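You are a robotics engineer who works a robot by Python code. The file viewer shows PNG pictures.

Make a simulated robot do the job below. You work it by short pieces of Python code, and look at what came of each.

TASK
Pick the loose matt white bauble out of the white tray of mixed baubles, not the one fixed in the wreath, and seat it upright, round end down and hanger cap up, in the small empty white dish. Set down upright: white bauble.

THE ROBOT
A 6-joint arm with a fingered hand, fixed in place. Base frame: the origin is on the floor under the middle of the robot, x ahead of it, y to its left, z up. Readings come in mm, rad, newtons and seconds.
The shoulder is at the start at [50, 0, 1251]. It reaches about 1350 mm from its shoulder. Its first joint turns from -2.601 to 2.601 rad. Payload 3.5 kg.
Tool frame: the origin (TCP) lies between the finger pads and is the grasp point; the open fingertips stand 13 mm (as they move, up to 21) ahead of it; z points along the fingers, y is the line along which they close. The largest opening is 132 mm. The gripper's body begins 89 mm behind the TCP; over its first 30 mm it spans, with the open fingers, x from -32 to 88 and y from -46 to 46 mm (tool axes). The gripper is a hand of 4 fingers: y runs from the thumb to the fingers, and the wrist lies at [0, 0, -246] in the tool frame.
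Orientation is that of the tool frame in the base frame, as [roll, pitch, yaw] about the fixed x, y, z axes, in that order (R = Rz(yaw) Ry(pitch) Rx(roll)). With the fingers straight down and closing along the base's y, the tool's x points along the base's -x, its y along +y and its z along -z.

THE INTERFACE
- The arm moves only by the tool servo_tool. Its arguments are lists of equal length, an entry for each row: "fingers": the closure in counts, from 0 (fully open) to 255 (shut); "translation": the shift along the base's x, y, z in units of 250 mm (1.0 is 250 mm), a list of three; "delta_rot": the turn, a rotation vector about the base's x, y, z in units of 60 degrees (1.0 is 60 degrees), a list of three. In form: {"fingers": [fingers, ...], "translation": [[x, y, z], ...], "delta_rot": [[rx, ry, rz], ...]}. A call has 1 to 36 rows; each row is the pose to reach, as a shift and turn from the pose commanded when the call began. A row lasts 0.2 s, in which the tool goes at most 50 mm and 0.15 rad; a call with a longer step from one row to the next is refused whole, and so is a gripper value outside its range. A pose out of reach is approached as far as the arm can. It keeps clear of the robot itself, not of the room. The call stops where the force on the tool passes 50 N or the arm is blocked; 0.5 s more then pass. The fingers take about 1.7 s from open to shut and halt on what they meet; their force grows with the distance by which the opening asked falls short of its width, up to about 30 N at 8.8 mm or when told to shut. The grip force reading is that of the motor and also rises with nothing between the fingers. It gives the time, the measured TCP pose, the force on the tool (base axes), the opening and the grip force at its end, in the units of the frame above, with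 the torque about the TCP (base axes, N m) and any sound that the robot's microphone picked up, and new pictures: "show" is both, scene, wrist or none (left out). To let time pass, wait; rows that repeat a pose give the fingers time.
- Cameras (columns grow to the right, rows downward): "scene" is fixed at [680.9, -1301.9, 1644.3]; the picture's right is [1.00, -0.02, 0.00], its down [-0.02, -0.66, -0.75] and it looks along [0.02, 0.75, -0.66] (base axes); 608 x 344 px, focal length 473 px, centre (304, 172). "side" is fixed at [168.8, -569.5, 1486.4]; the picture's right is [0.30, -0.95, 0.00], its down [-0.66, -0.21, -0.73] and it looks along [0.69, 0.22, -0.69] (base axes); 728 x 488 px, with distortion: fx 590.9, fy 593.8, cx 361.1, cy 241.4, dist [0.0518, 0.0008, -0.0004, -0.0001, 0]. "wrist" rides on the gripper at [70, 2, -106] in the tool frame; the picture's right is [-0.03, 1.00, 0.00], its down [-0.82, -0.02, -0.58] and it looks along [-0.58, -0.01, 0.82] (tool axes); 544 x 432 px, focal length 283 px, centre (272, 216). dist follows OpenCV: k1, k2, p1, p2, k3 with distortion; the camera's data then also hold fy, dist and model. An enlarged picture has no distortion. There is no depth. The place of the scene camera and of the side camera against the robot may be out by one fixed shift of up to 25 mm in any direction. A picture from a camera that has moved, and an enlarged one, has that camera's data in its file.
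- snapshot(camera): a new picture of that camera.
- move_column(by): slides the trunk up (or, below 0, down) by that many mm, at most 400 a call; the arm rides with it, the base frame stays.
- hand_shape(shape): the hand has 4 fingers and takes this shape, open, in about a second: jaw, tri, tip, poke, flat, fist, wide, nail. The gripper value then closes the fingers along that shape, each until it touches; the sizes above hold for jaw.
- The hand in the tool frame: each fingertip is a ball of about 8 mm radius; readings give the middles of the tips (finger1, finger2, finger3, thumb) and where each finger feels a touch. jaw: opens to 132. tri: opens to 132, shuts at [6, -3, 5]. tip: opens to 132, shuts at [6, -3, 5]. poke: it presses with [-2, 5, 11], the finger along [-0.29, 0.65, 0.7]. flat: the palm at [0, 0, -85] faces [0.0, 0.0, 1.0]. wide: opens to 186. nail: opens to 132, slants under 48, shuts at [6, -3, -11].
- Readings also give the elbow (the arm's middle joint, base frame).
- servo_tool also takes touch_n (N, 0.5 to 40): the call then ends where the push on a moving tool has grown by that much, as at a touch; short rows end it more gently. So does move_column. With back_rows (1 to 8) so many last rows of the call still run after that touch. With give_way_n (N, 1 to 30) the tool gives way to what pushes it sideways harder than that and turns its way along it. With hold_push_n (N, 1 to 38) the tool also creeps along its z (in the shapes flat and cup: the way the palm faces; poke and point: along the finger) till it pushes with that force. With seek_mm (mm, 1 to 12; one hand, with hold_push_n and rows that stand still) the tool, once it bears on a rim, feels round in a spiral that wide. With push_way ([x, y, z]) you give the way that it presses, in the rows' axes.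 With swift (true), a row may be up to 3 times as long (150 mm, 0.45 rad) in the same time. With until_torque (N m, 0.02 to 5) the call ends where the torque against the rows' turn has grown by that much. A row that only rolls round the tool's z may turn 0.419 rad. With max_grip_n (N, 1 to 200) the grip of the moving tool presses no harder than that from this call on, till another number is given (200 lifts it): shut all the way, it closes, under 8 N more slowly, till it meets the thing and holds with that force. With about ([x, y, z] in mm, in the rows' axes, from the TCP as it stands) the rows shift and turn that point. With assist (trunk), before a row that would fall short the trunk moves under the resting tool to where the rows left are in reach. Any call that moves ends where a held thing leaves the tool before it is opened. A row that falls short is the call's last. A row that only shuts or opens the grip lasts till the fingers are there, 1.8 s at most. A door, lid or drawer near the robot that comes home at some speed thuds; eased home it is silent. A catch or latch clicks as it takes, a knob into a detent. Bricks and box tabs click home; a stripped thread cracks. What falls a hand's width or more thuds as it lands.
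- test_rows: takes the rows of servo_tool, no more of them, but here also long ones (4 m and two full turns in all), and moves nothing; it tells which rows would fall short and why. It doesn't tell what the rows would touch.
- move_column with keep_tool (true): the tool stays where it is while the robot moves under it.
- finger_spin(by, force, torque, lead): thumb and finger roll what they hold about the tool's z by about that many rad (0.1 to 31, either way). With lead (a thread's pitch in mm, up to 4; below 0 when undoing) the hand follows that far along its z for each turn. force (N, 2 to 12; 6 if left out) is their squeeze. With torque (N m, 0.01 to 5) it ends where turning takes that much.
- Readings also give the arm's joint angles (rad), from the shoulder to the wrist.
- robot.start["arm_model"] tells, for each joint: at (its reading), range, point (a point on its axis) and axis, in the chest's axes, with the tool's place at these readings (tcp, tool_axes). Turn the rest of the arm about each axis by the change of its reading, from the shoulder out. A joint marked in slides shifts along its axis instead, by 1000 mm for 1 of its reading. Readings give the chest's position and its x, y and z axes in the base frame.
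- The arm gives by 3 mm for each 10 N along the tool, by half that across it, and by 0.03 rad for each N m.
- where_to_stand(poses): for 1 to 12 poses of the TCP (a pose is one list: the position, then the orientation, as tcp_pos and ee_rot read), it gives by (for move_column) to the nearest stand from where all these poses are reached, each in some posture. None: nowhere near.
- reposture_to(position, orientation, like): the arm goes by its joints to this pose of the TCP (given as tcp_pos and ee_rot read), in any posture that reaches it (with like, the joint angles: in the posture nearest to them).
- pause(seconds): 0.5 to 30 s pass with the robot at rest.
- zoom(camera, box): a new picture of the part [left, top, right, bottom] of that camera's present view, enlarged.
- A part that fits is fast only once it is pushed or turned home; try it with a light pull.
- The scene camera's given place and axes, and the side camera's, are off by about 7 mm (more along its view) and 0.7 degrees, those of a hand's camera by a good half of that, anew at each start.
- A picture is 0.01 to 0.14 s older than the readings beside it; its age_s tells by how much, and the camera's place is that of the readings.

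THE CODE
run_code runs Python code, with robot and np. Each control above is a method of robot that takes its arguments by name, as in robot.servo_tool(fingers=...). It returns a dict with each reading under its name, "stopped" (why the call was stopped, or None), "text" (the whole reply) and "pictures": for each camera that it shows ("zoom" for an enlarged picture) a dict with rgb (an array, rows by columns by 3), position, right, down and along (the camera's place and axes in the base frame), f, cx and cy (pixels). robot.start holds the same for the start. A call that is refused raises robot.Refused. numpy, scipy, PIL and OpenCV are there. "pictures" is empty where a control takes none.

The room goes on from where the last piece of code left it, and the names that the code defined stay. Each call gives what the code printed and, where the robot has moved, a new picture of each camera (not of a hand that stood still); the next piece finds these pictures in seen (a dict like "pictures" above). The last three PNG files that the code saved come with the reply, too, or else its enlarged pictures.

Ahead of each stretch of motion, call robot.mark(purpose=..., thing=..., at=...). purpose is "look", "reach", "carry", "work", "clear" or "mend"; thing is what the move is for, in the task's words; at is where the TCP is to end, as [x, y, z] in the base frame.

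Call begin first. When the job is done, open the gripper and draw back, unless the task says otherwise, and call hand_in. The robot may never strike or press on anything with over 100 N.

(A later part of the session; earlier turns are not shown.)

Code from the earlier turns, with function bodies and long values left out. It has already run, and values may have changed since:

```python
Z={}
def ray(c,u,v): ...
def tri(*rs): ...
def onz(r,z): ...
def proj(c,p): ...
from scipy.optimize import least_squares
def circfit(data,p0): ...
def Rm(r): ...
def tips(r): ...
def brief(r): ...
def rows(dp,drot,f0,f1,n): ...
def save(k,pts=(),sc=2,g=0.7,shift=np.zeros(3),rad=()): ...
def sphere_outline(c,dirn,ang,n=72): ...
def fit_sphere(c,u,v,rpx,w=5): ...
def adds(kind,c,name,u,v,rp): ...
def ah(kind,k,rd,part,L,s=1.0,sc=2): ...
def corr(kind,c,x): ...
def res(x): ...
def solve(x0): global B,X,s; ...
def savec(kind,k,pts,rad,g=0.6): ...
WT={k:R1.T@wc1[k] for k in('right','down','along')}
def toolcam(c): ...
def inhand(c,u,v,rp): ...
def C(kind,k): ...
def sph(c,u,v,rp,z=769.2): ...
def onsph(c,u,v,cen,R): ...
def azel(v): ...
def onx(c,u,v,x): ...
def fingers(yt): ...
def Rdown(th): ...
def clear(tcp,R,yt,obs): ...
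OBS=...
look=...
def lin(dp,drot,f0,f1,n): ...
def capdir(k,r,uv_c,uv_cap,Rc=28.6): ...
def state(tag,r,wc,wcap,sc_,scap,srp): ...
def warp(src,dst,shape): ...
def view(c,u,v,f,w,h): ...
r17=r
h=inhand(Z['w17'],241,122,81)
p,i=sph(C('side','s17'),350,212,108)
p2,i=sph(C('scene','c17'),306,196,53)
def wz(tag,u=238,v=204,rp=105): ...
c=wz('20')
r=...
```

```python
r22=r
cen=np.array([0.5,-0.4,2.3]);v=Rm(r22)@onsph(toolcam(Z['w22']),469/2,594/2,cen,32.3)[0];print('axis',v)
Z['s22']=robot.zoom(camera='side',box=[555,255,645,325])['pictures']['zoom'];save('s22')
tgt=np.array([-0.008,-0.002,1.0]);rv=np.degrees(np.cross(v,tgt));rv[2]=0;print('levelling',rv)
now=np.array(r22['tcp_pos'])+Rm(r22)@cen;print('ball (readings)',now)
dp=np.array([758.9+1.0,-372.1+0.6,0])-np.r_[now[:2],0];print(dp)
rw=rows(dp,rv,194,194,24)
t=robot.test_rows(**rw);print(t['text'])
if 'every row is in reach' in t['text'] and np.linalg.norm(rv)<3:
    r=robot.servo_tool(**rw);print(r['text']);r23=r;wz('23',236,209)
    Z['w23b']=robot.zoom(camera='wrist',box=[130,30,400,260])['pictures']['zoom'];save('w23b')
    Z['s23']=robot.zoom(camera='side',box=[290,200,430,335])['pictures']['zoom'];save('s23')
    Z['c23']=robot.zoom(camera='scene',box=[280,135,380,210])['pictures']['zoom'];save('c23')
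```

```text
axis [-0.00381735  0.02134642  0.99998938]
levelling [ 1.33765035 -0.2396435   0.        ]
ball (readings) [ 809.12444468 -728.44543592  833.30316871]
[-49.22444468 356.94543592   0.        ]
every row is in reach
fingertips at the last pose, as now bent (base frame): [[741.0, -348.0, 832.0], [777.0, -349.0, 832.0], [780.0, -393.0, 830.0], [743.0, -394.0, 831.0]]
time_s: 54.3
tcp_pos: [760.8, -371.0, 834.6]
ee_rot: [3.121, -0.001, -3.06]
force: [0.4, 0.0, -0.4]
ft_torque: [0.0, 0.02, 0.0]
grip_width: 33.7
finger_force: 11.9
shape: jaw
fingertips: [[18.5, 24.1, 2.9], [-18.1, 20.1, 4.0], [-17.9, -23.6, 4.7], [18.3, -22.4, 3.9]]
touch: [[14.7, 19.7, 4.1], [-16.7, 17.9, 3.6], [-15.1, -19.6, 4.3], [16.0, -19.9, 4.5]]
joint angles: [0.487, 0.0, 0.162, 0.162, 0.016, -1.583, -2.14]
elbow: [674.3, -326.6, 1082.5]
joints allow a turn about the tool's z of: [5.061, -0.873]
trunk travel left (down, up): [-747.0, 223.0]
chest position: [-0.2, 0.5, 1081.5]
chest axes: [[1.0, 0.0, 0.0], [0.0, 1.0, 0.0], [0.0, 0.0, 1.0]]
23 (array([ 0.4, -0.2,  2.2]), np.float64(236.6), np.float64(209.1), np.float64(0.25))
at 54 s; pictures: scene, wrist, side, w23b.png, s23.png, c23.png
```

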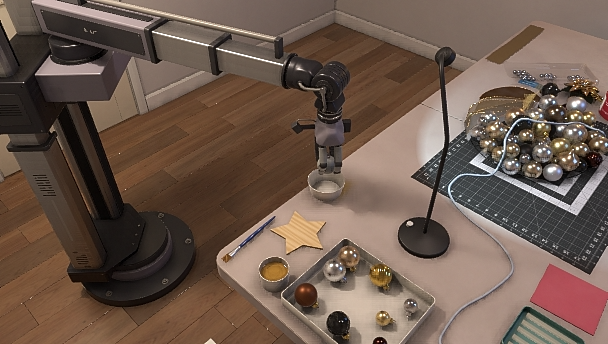

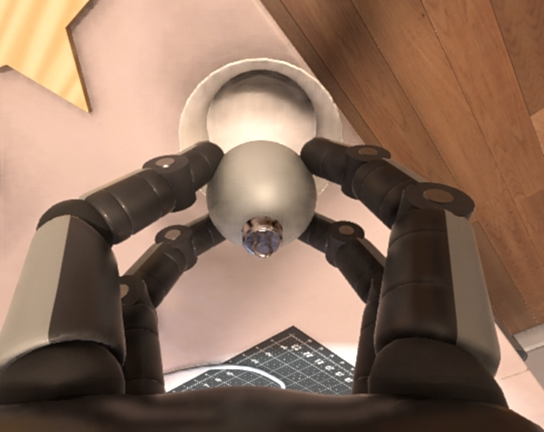

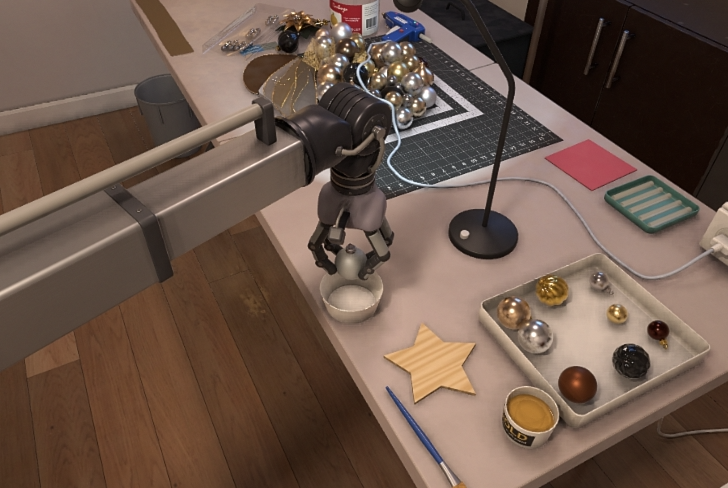

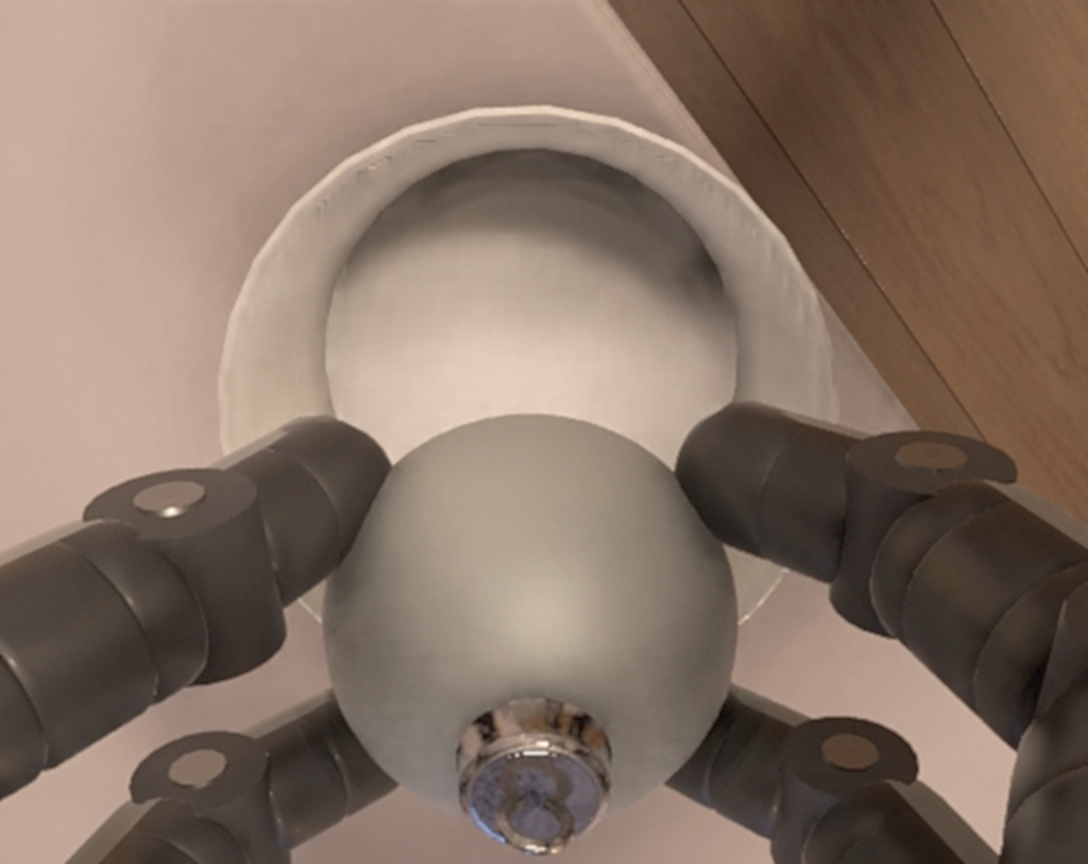

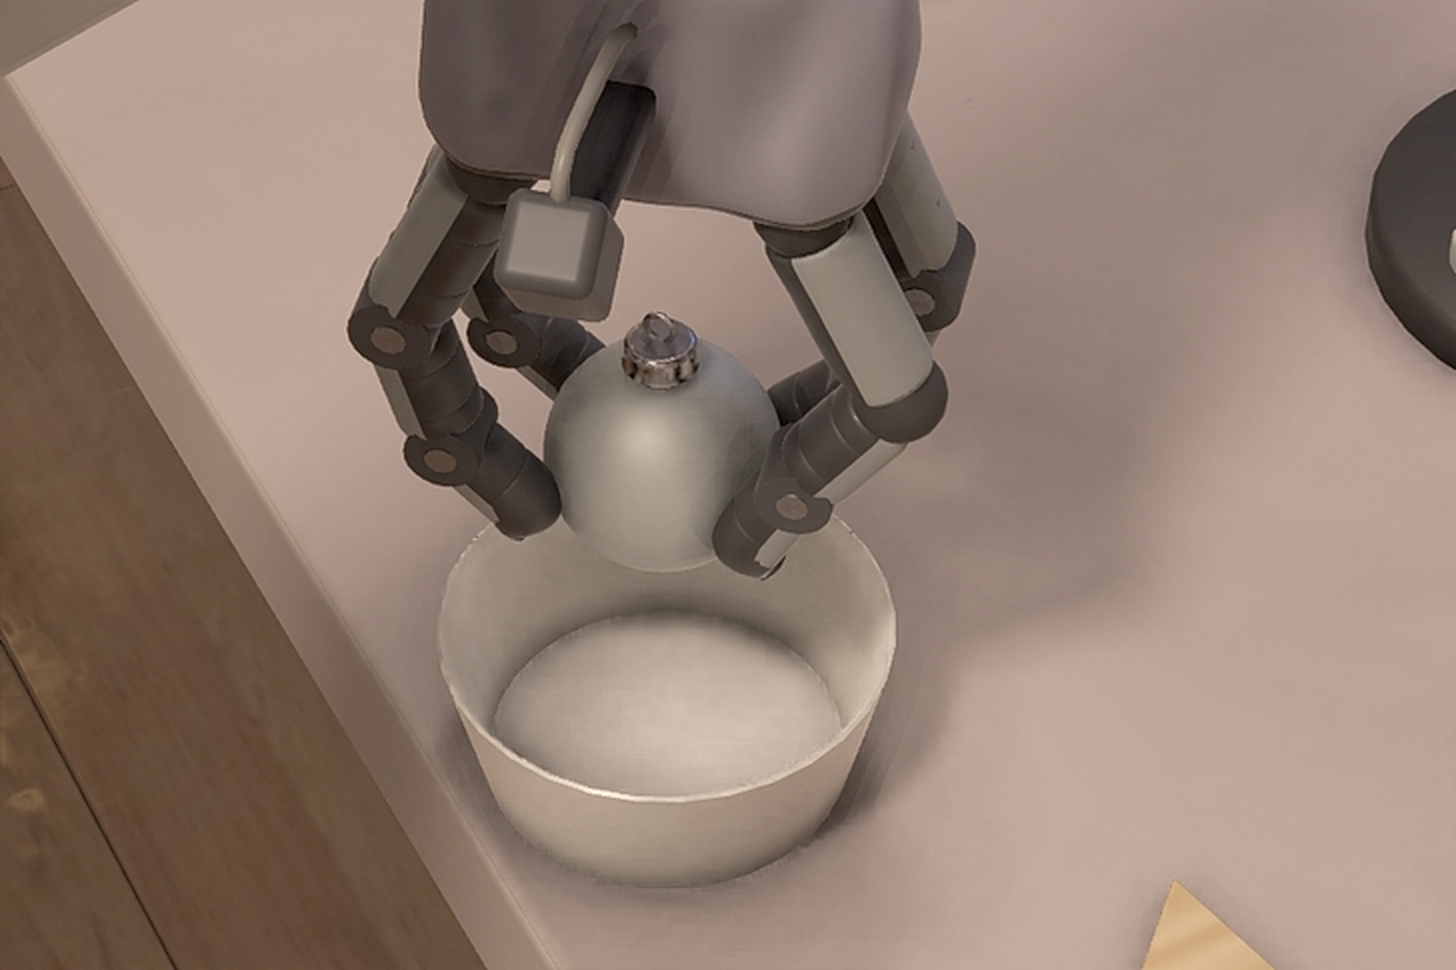

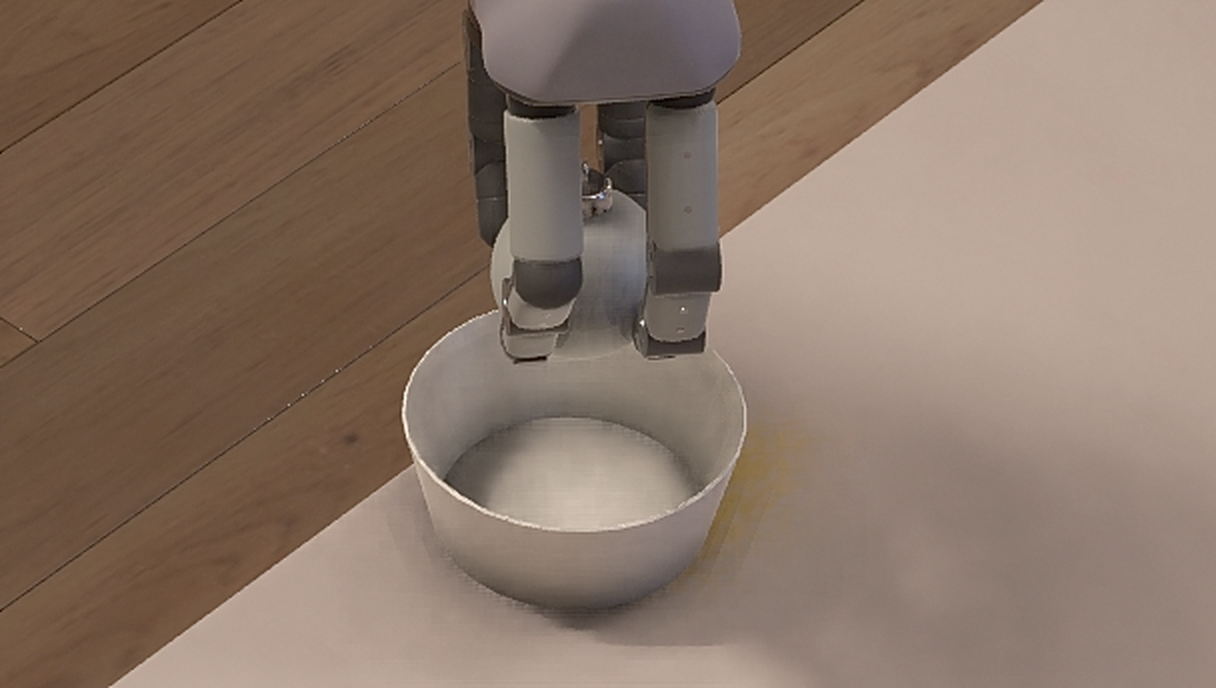

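```python
s23,c23=C('side','s23'),C('scene','c23')
us,vs_,a1,m1=fit_sphere(s23,331,227,58);uc,vc,a2,m2=fit_sphere(c23,290,136,44);print(us,vs_,m1,uc,vc,m2)
ball,e=tri(ray(s23,us,vs_),ray(c23,uc,vc));print('ball by fixed cameras',ball,e,[np.sin(a)*np.linalg.norm(ball-c['position']) for a,c in((a1,s23),(a2,c23))])
print('ball by readings',np.array(r23['tcp_pos'])+Rm(r23)@[0.4,-0.2,2.2])
def basecam(c,r):
    d=dict(c);R=Rm(r);d.update({k:R@WT[k] for k in('right','down','along')});d['position']=np.array(r['tcp_pos'])+R@WT['position'];return d
w=basecam(Z['w23b'],r23);H=lambda L:[(u/2,v/2) for u,v in L]
wr=H([(218,385),(231,315),(291,212),(400,130),(530,105),(620,120),(700,157),(780,232),(837,385),(310,612),(760,600),(222,445)])
wf=H([(326,350),(345,265),(400,194),(470,156),(535,148),(610,165),(680,214),(725,285),(738,360)])
print('wrist rim',circfit([(w,wr)],[760,-371,780,50]));print('wrist floor',circfit([(w,wf)],[760,-371,742,40]))
def fixR(c,pts,R,z0):
    def f(p): return [np.hypot(*(onz(ray(c,u,v),p[2])[:2]-p[:2]))-R for u,v in pts]
    s=least_squares(f,[760,-371,z0]);return s.x.round(1),np.round(s.fun,1)
print('wrist rim R fixed',fixR(w,wr,49.8,780));print('wrist floor R fixed',fixR(w,wf,39.8,742))
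sr=H([(438,632),(897,632),(668,802),(520,762),(810,762),(475,535),(850,526)]);cr=H([(402,412),(747,412),(575,532),(460,498),(690,498),(450,329),(720,352)])
sf=H([(670,612),(580,628),(760,630),(496,712),(840,714),(520,668),(815,666)]);cf=H([(572,417),(500,431),(640,431),(450,470),(698,478)])
print('fixed rim',circfit([(s23,sr),(c23,cr)],[760,-371,780,50]));print('fixed floor',circfit([(s23,sf),(c23,cf)],[760,-371,742,40]))
print('axis wrist',Rm(r23)@onsph(toolcam(Z['w23b']),534/2,800/2,np.array([0.4,-0.2,2.2]),32.3)[0],'side',onsph(s23,660/2,341/2,ball,32.3)[0])
```

```text
331.59482160248797 226.04922100232778 0.27436092150343333 289.1507574987717 134.4550203044749 0.6247342473150717
ball by fixed cameras [ 758.4 -371.9  834.3] [0.5, 0.5] [np.float64(24.937641975105326), np.float64(24.490227966948265)]
ball by readings [ 760.41173949 -371.18692289  832.39674931]
wrist rim (array([ 692.9, -373. ,  943.7,    0. ]), array([ 0.,  0., -0.,  0.,  0., -0.,  0.,  0.,  0.,  0.,  0.,  0.]))
wrist floor (array([ 692.9, -373. ,  943.7,    0. ]), array([-0., -0., -0.,  0.,  0., -0., -0., -0., -0.]))
wrist rim R fixed (array([ 760.2, -371.6,  778.2]), array([ 0.1,  0. , -0.3, -0. , -0. , -0.1,  0.1,  0.1,  0.2,  0.1, -0.3,
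        0. ]))
wrist floor R fixed (array([ 761. , -371.3,  738.2]), array([-0. , -0. ,  0. ,  0.1,  0. , -0.1, -0.1,  0. ,  0.1]))
fixed rim (array([ 758.5, -372.5,  781.6,   49.9]), array([-0.5,  0.1,  0.7,  0.2,  0.2, -0.3, -0.3, -0.5,  0.4,  0.7, -0.5,
       -1.2,  0.2,  0.9]))
fixed floor (array([ 759. , -372.3,  741.9,   39.5]), array([-1.2, -0.6, -0.5, -0.4,  0.1, -0. ,  0.5,  0.7,  0. ,  0.8, -0.2,
        0.9]))
axis wrist [0.00704186 0.01203658 0.99943961] side [-0.024  0.003  1.   ]
at 54 s; pictures: none, as the robot has not moved
```

```python
robot.mark(purpose='carry',thing='loose matt white bauble',at=[760.5,-371.3,777.0])
r=robot.move_column(by=-57.5,touch_n=2.5);print(r['text']);r24=r
wz('24',236,209)
look('24',r,sbox=[305,240,400,325],cbox=[290,155,365,210],wbox=[120,70,410,300])
```

```text
time_s: 58.8
tcp_pos: [759.7, -371.0, 778.7]
ee_rot: [3.126, 0.0, -3.057]
force: [0.7, 0.2, 3.7]
ft_torque: [-0.08, -0.03, -0.01]
grip_width: 34.3
finger_force: 8.7
shape: jaw
fingertips: [[18.5, 24.1, 2.9], [-18.1, 20.1, 4.0], [-17.9, -23.6, 4.7], [17.9, -22.3, 4.0]]
touch: [[16.4, 20.5, 2.4], [-16.2, 17.7, 3.0], [-15.3, -20.0, 3.5], [17.3, -19.8, 4.0]]
joint angles: [0.485, 0.0, 0.162, 0.162, 0.014, -1.581, -2.14]
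elbow: [672.8, -330.7, 1024.4]
trunk travel left (down, up): [-689.0, 281.0]
chest position: [0.7, -0.5, 1022.4]
chest axes: [[1.0, 0.0, 0.0002], [0.0, 1.0, -0.0001], [-0.0002, 0.0001, 1.0]]
stopped: the force on the tool changed by as much as was asked; the commanded pose is now the measured one
24 (array([ 0.4, -0.4,  1.7]), np.float64(235.7), np.float64(210.3), np.float64(0.34))
at 59 s; pictures: scene, wrist, side, w24.png, s24.png, c24.png
```

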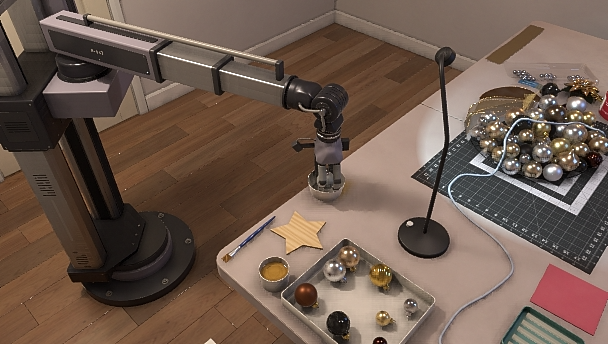

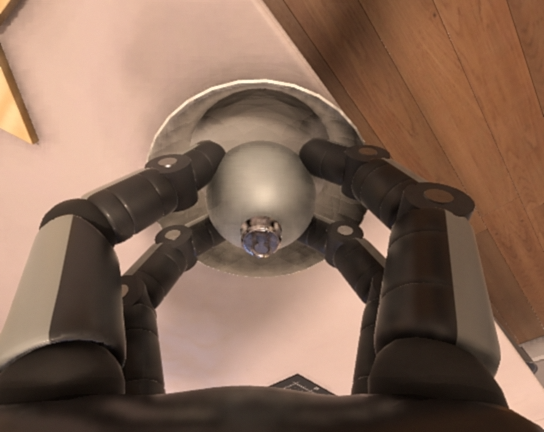

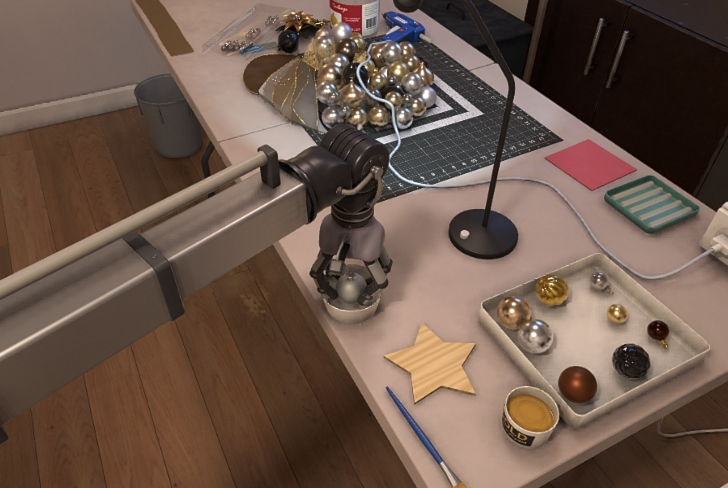

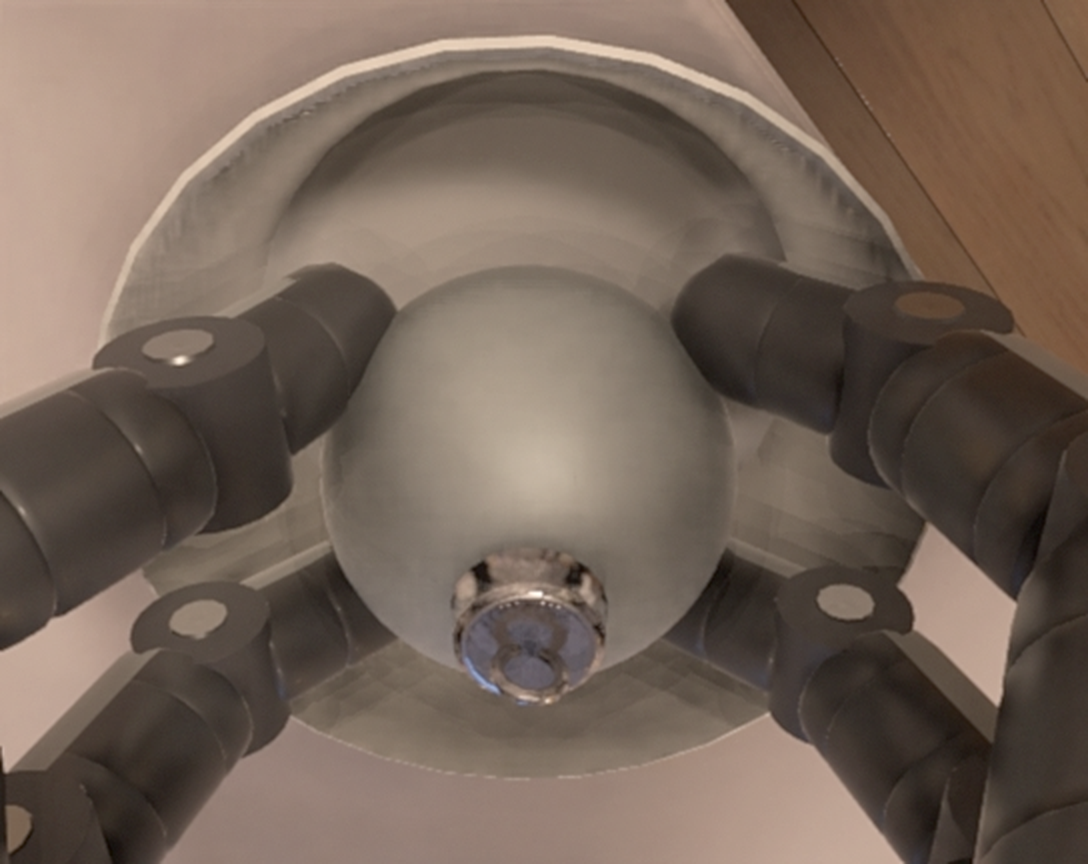

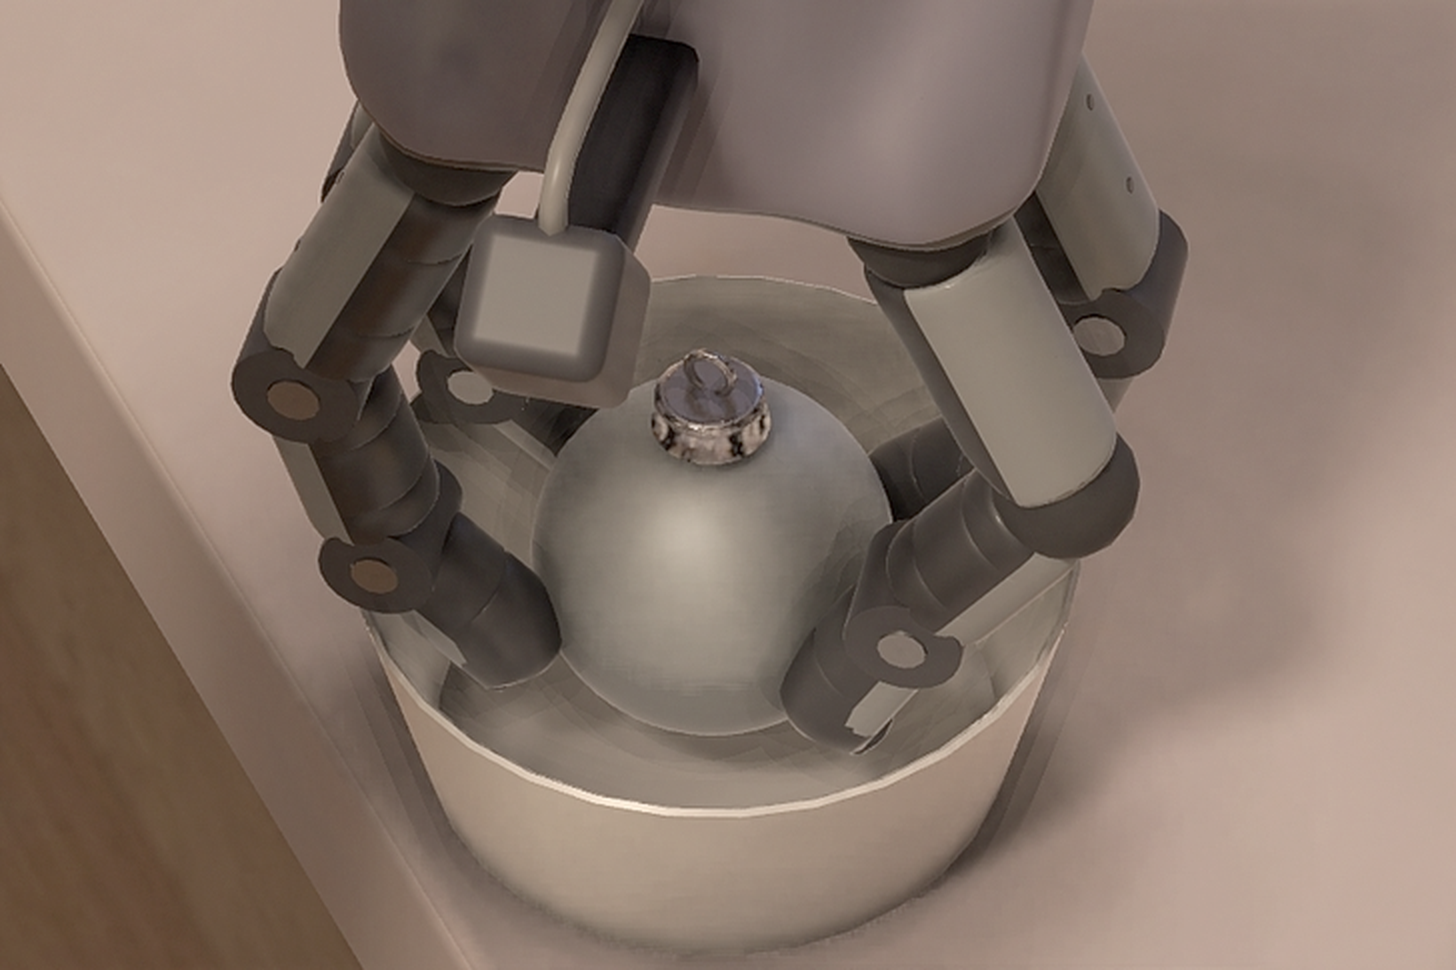

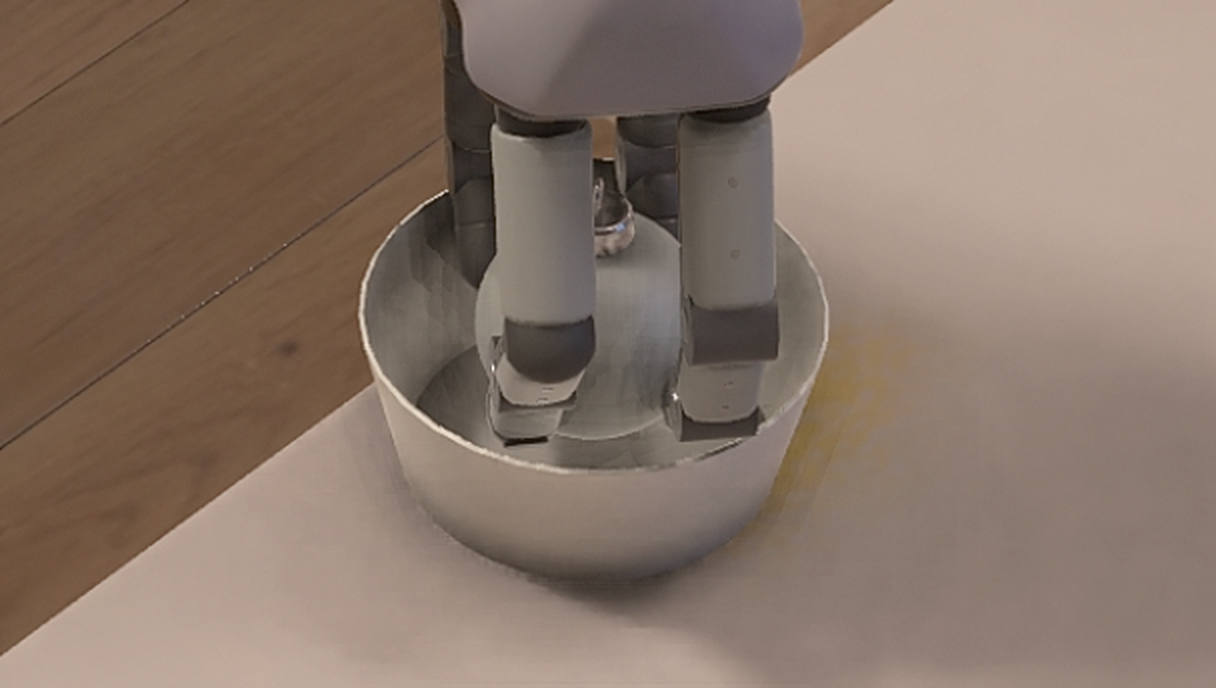

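```python
s24,c24=C('side','s24'),C('scene','c24')
us,vs_,a1,m1=fit_sphere(s24,356,277,90);uc,vc,a2,m2=fit_sphere(c24,298,161,59);print(us,vs_,m1,uc,vc,m2)
ball24,e=tri(ray(s24,us,vs_),ray(c24,uc,vc));print('ball by fixed cameras',ball24,e)
w=basecam(Z['w24'],r24)
wr=H([(104,322),(131,243),(183,172),(255,112),(343,66),(443,40),(550,35),(655,53),(745,92),(825,146),(888,212),(530,779),(400,761),(660,760),(300,720),(760,717)])
wf=H([(535,70),(440,86),(360,128),(295,192),(620,86),(700,135),(760,200)])
def fixR(c,pts,R,z0):
    def f(p): return [np.hypot(*(onz(ray(c,u,v),p[2])[:2]-p[:2]))-R for u,v in pts]
    s=least_squares(f,[760,-371,z0]);return s.x.round(1),np.round(s.fun,1)
rim,e=fixR(w,wr,49.9,780);print('rim',rim,e,'floor',fixR(w,wf,39.6,740))
bw=np.array(r24['tcp_pos'])+Rm(r24)@[0.4,-0.4,1.7];print('ball',bw)
for nm,uv,x in(('f1',(929,304),26.1),('f2',(846,601),-10),('f3',(198,618),-10),('th',(178,347),26.6)):
    p=onx(Z['w24'],uv[0]/2,uv[1]/2,x);p[0]-=8.1;q=np.array(r24['tcp_pos'])+Rm(r24)@p-rim;print(nm,'dip tool',p,'rel rim',q.round(1),round(np.hypot(*q[:2]),1))
cr=H([(359,312),(829,312),(595,473),(450,436),(740,436),(400,226),(790,238)]);sr=H([(710,817),(600,804),(825,800),(490,762),(930,757),(415,694),(1020,683),(715,275),(830,293)])
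print('fixed rim now',circfit([(s24,sr),(c24,cr)],[760,-371,780,50]))
```

```text
356.4815821140704 276.1969596552557 0.26810901726933034 296.17808728107116 161.09002211635524 0.7344960794164492
ball by fixed cameras [ 758.7 -371.9  776.9] [0.3, 0.3]
rim [ 759.5 -371.7  779.7] [-0.   0.3  0.1 -0.  -0.1 -0.1 -0.1 -0.  -0.1 -0.   0.2  0.2 -0.   0.1
 -0.2 -0.1] floor (array([ 760.1, -371.8,  741.1]), array([ 0.2, -0.2, -0.3,  0.2,  0.3, -0.2,  0. ]))
ball [ 759.33298337 -371.40590628  776.99396985]
f1 dip tool [18.  40.5 -9.6] rel rim [-21.1  39.4   9.2] 44.7
f2 dip tool [-18.1  36.5 -10.9] rel rim [15.2 38.4 10.5] 41.3
f3 dip tool [-18.1 -39.7 -11.1] rel rim [ 21.6 -37.5   9.5] 43.3
th dip tool [ 18.5 -31.8 -16.1] rel rim [-15.5 -32.8  14.6] 36.3
fixed rim now (array([ 758.7, -371.5,  780. ,   49.4]), array([ 0.6,  0.4,  0.1,  0.3,  0. , -0.8,  0.2,  0.3, -0.3,  0.1,  1. ,
        0. , -0.3, -1. , -0.4, -0. ]))
at 59 s; pictures: none, as the robot has not moved
```

```python
r=robot.move_column(by=2.2,touch_n=10);brief(r)
if r['force'][2]<1.8:
    r=robot.servo_tool(fingers=[187,180,173,173,173],translation=[[0,0,0]]*5,delta_rot=[[0,0,0]]*5);print(r['text']);r25=r
look('25',r,sbox=[305,240,400,325],cbox=[290,155,365,210],wbox=[120,70,410,300])
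```

```text
stopped None
time_s 59.7
tcp_pos [760.2, -369.7, 779.5]
ee_rot [3.119, -0.003, -3.056]
force [-0.9, 0.7, 0.4]
ft_torque [0.0, 0.04, -0.02]
grip_width 33.8
finger_force 9.3
fingertips [[18.5, 24.1, 2.9], [-18.1, 20.1, 4.0], [-17.9, -23.6, 4.7], [17.9, -22.3, 4.0]]
joint angles [0.487, 0.0, 0.162, 0.162, 0.016, -1.583, -2.14]
time_s: 61.4
tcp_pos: [760.1, -369.7, 779.6]
ee_rot: [3.119, -0.003, -3.056]
force: [-0.3, 0.8, 2.2]
mean force: [-0.08, 0.05, 0.67]
ft_torque: [0.01, -0.02, 0.01]
grip_width: 41.3
finger_force: 0.2
shape: jaw
fingertips: [[19.0, 28.4, 3.6], [-17.7, 23.2, 4.0], [-18.6, -27.9, 3.8], [19.1, -25.2, 4.5]]
touch: [[19.9, 40.0, 0.9], -, [-19.8, -43.4, -0.8], -]
joint angles: [0.487, 0.0, 0.162, 0.162, 0.016, -1.583, -2.14]
elbow: [670.3, -331.0, 1025.1]
joints allow a turn about the tool's z of: [5.061, -0.873]
trunk travel left (down, up): [-692.0, 278.0]
chest position: [-0.6, -0.3, 1025.3]
chest axes: [[1.0, 0.0, 0.0001], [0.0, 1.0, -0.0001], [-0.0001, 0.0001, 1.0]]
at 62 s; pictures: scene, wrist, side, w25.png, s25.png, c25.png
```

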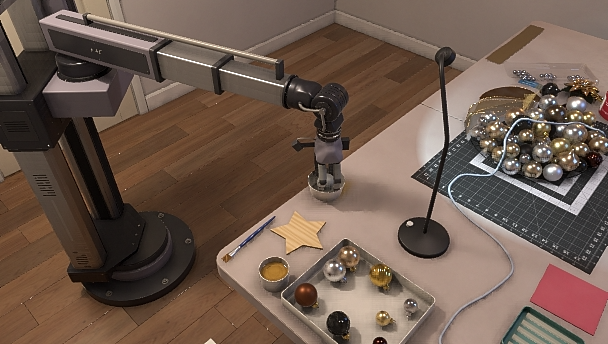

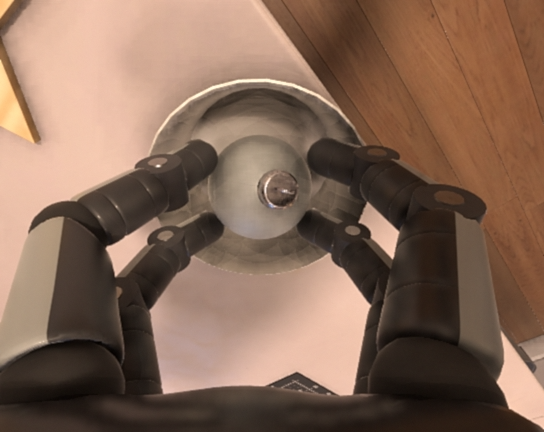

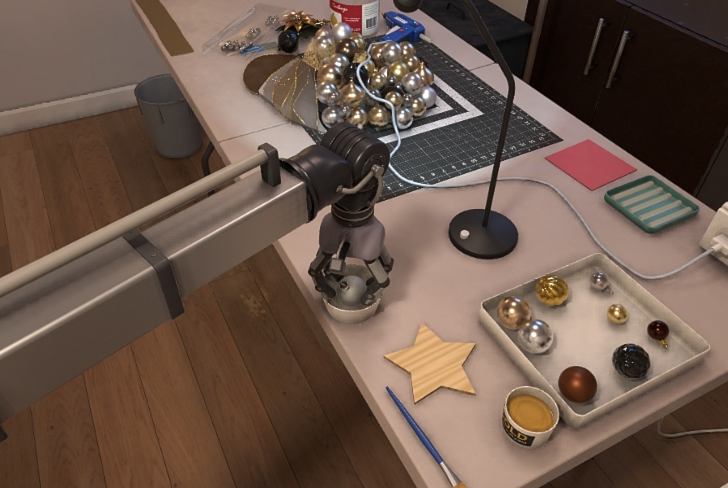

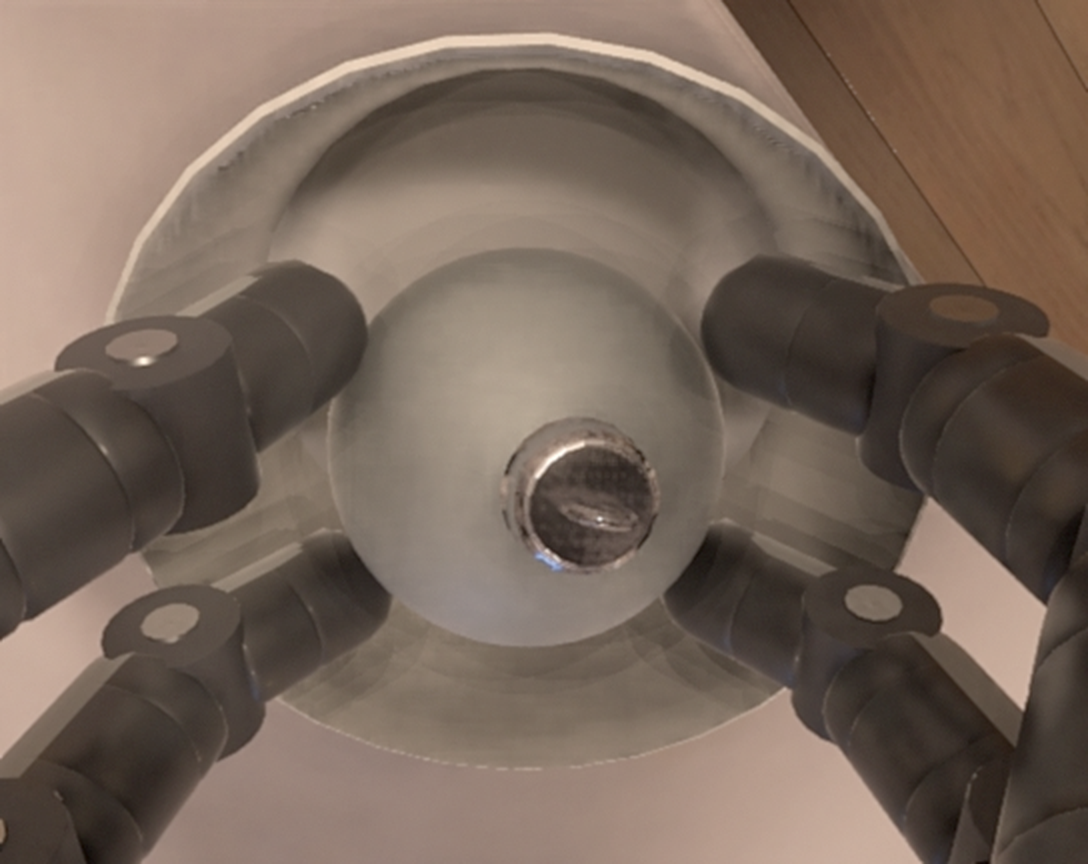

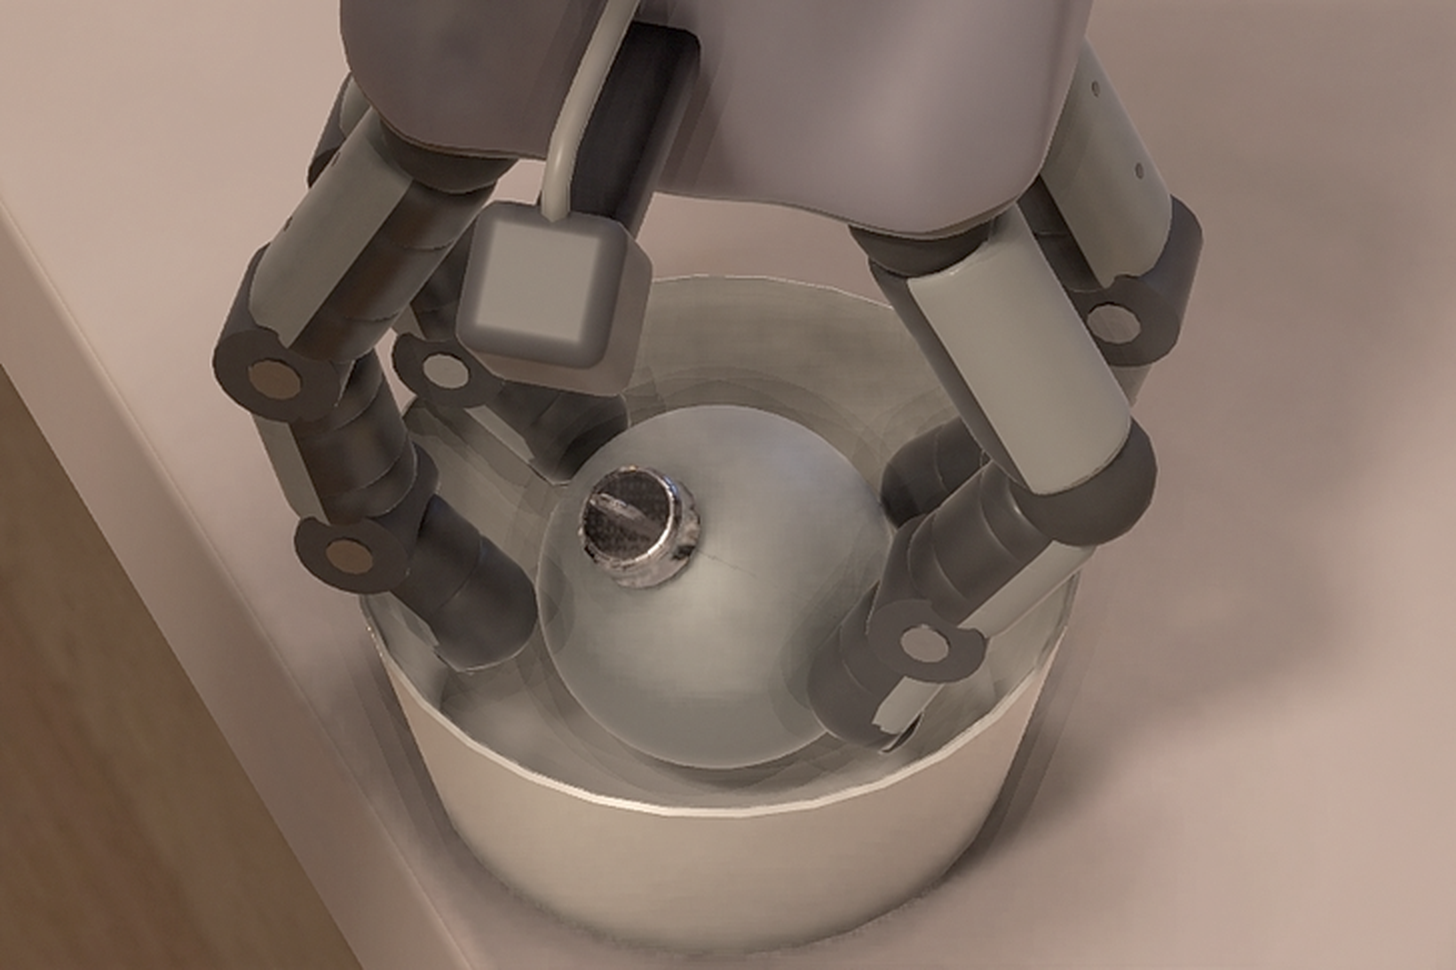

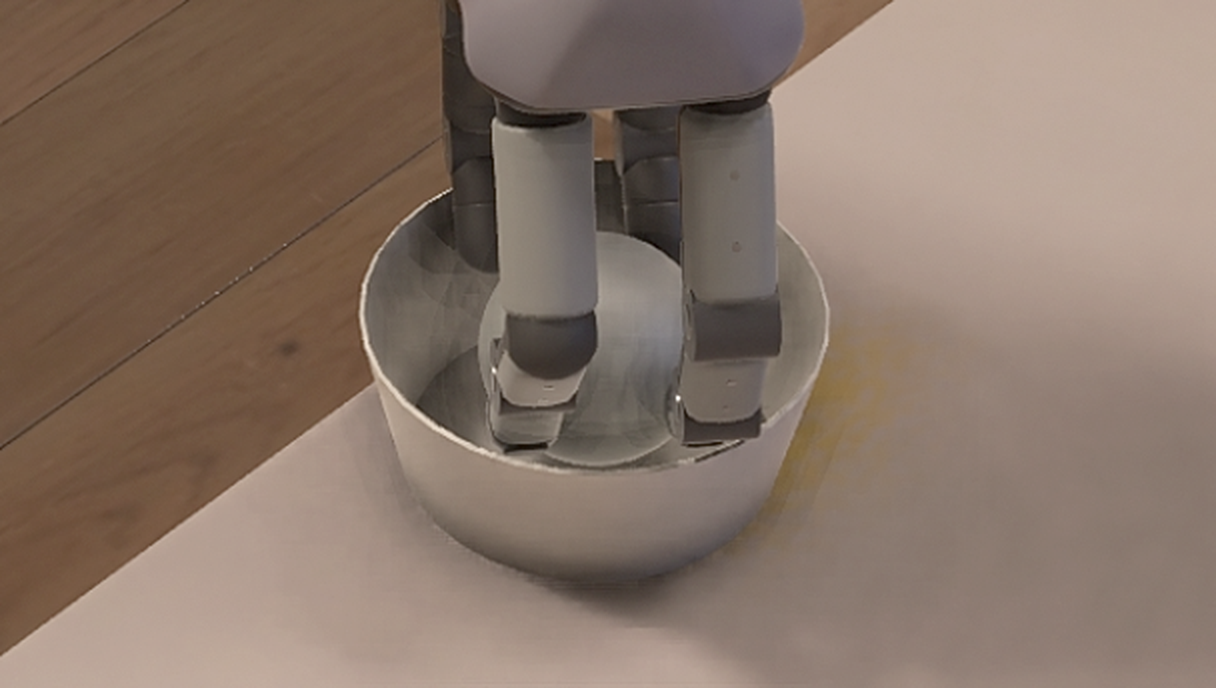

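```python
s25,c25=C('side','s25'),C('scene','c25')
us,vs_,a1,m1=fit_sphere(s25,358,293,90);uc,vc,a2,m2=fit_sphere(c25,298,174,59);print(us,vs_,m1,uc,vc,m2)
ball25,e=tri(ray(s25,us,vs_),ray(c25,uc,vc));print('ball by fixed cameras',ball25,e)
h=inhand(Z['w25'],263,223,99);print(h);cen25=h[0];print('ball by wrist',np.array(r25['tcp_pos'])+Rm(r25)@cen25)
vw=Rm(r25)@onsph(toolcam(Z['w25']),593/2,505/2,cen25,32.0)[0];vs=onsph(s25,626/2,516/2,ball25,32.0)[0]
print('axis wrist',vw,azel(vw),'side',vs,azel(vs))
print('tip gaps',[round(np.linalg.norm(np.array(t)-cen25)-32.9,1) for t in r25['fingertips']])
w=basecam(Z['w25'],r25)
wr=H([(107,318),(134,241),(186,168),(257,108),(345,62),(445,37),(550,32),(655,50),(745,89),(825,144),(887,210),(530,769),(400,751),(660,750),(290,705),(770,700)])
rim,e=fixR(w,wr,49.9,780);print('rim',rim,e)
for nm,uv,x in(('f1',(963,308),26.1),('f2',(873,601),-10),('f3',(169,622),-10),('th',(141,347),26.6)):
    p=onx(Z['w25'],uv[0]/2,uv[1]/2,x);p[0]-=8.1;q=np.array(r25['tcp_pos'])+Rm(r25)@p-rim;print(nm,'dip tool',p,'rel rim',q.round(1),round(np.hypot(*q[:2]),1))
print('touch pts rel rim',[(np.array(r25['tcp_pos'])+Rm(r25)@np.array(t)-rim).round(1) for t in([19.9,40.0,0.9],[-19.8,-43.4,-0.8])])
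```

```text
358.9804915635319 293.20076799326444 0.24416166259910793 297.76681139924267 174.3320061031836 0.28770011957765185
ball by fixed cameras [ 759.5 -372.3  769.5] [0.4, 0.4]
(array([ 0. , -0.9,  8.8]), np.float64(263.7), np.float64(225.5), np.float64(0.25))
ball by wrist [ 760.13356744 -370.40066727  770.78195381]
axis wrist [-0.34323392  0.19570874  0.91828185] (np.float64(150.3), np.float64(66.7)) side [-0.477  0.241  0.845] (np.float64(153.2), np.float64(57.7))
tip gaps [np.float64(2.4), np.float64(-2.6), np.float64(0.3), np.float64(-1.7)]
rim [ 759.9 -370.4  778.6] [ 0.1  0.3  0.2  0.  -0.1 -0.2 -0.2 -0.1 -0.2 -0.   0.3  0.1 -0.2  0.1
 -0.2  0. ]
f1 dip tool [ 18.   43.5 -10.8] rel rim [-21.4  42.3  12.8] 47.4
f2 dip tool [-18.1  39.7 -11. ] rel rim [14.9 41.5 12.8] 44.1
f3 dip tool [-18.1 -43.  -11.8] rel rim [ 22.  -40.8  11.8] 46.4
th dip tool [ 18.5 -35.4 -15.9] rel rim [-15.1 -36.5  16.2] 39.5
touch pts rel rim [array([-23. ,  38.9,   1.1]), array([ 23.6, -40.9,   0.8])]
at 62 s; pictures: none, as the robot has not moved
```

```python
r=robot.servo_tool(fingers=[161,161],translation=[[0,0,0]]*2,delta_rot=[[0,0,0]]*2);print(r['text']);r26=r
def look2(tag,r):
    look(tag,r,sbox=[305,240,400,325],cbox=[290,155,365,210],wbox=[120,70,410,300])
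def dishball(tag,r,w0=(263,218,97),s0=(359,298,90),c0=(298,178,59)):
    s_,c_=C('side','s'+tag),C('scene','c'+tag)
    us,vs_,a1,m1=fit_sphere(s_,*s0,w=9);uc,vc,a2,m2=fit_sphere(c_,*c0,w=8)
    b,e=tri(ray(s_,us,vs_),ray(c_,uc,vc));h=inhand(Z['w'+tag],*w0)
    print('fixed',b,e,(round(us,1),round(vs_,1),round(m1,2)),(round(uc,1),round(vc,1),round(m2,2)),'| wrist tool',h,'base',(np.array(r['tcp_pos'])+Rm(r)@h[0]).round(1))
    return b,h[0]
look2('26',r);dishball('26',r)
```

```text
time_s: 62.7
tcp_pos: [759.5, -370.7, 780.8]
ee_rot: [3.121, -0.001, -3.056]
force: [0.3, -1.4, 10.4]
mean force: [0.1, -1.0, 6.82]
ft_torque: [0.04, -0.06, 0.05]
grip_width: 46.5
finger_force: 0.1
shape: jaw
fingertips: [[18.2, 30.4, 6.0], [-18.2, 27.9, 4.2], [-18.3, -28.1, 5.0], [17.5, -31.2, 5.1]]
touch: [[19.7, 42.2, 1.1], [-22.5, 40.1, 0.5], [-19.5, -41.3, 0.3], [22.5, -39.0, 5.9]]
joint angles: [0.487, 0.0, 0.162, 0.162, 0.016, -1.581, -2.142]
elbow: [674.8, -329.4, 1024.0]
joints allow a turn about the tool's z of: [5.061, -0.873]
trunk travel left (down, up): [-692.0, 278.0]
chest position: [-1.0, -0.4, 1027.1]
chest axes: [[1.0, 0.0, 0.0007], [0.0, 1.0, -0.0002], [-0.0007, 0.0002, 1.0]]
fixed [ 758.7 -372.7  767. ] [0.5, 0.5] (np.float64(358.5), np.float64(298.3), np.float64(2.84)) (np.float64(294.8), np.float64(181.1), np.float64(2.68)) | wrist tool (array([ 1.4, -0.3,  9.9]), np.float64(265.9), np.float64(218.4), np.float64(0.95)) base [ 758.1 -370.9  770.9]
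at 63 s; pictures: scene, wrist, side, w26.png, s26.png, c26.png
```

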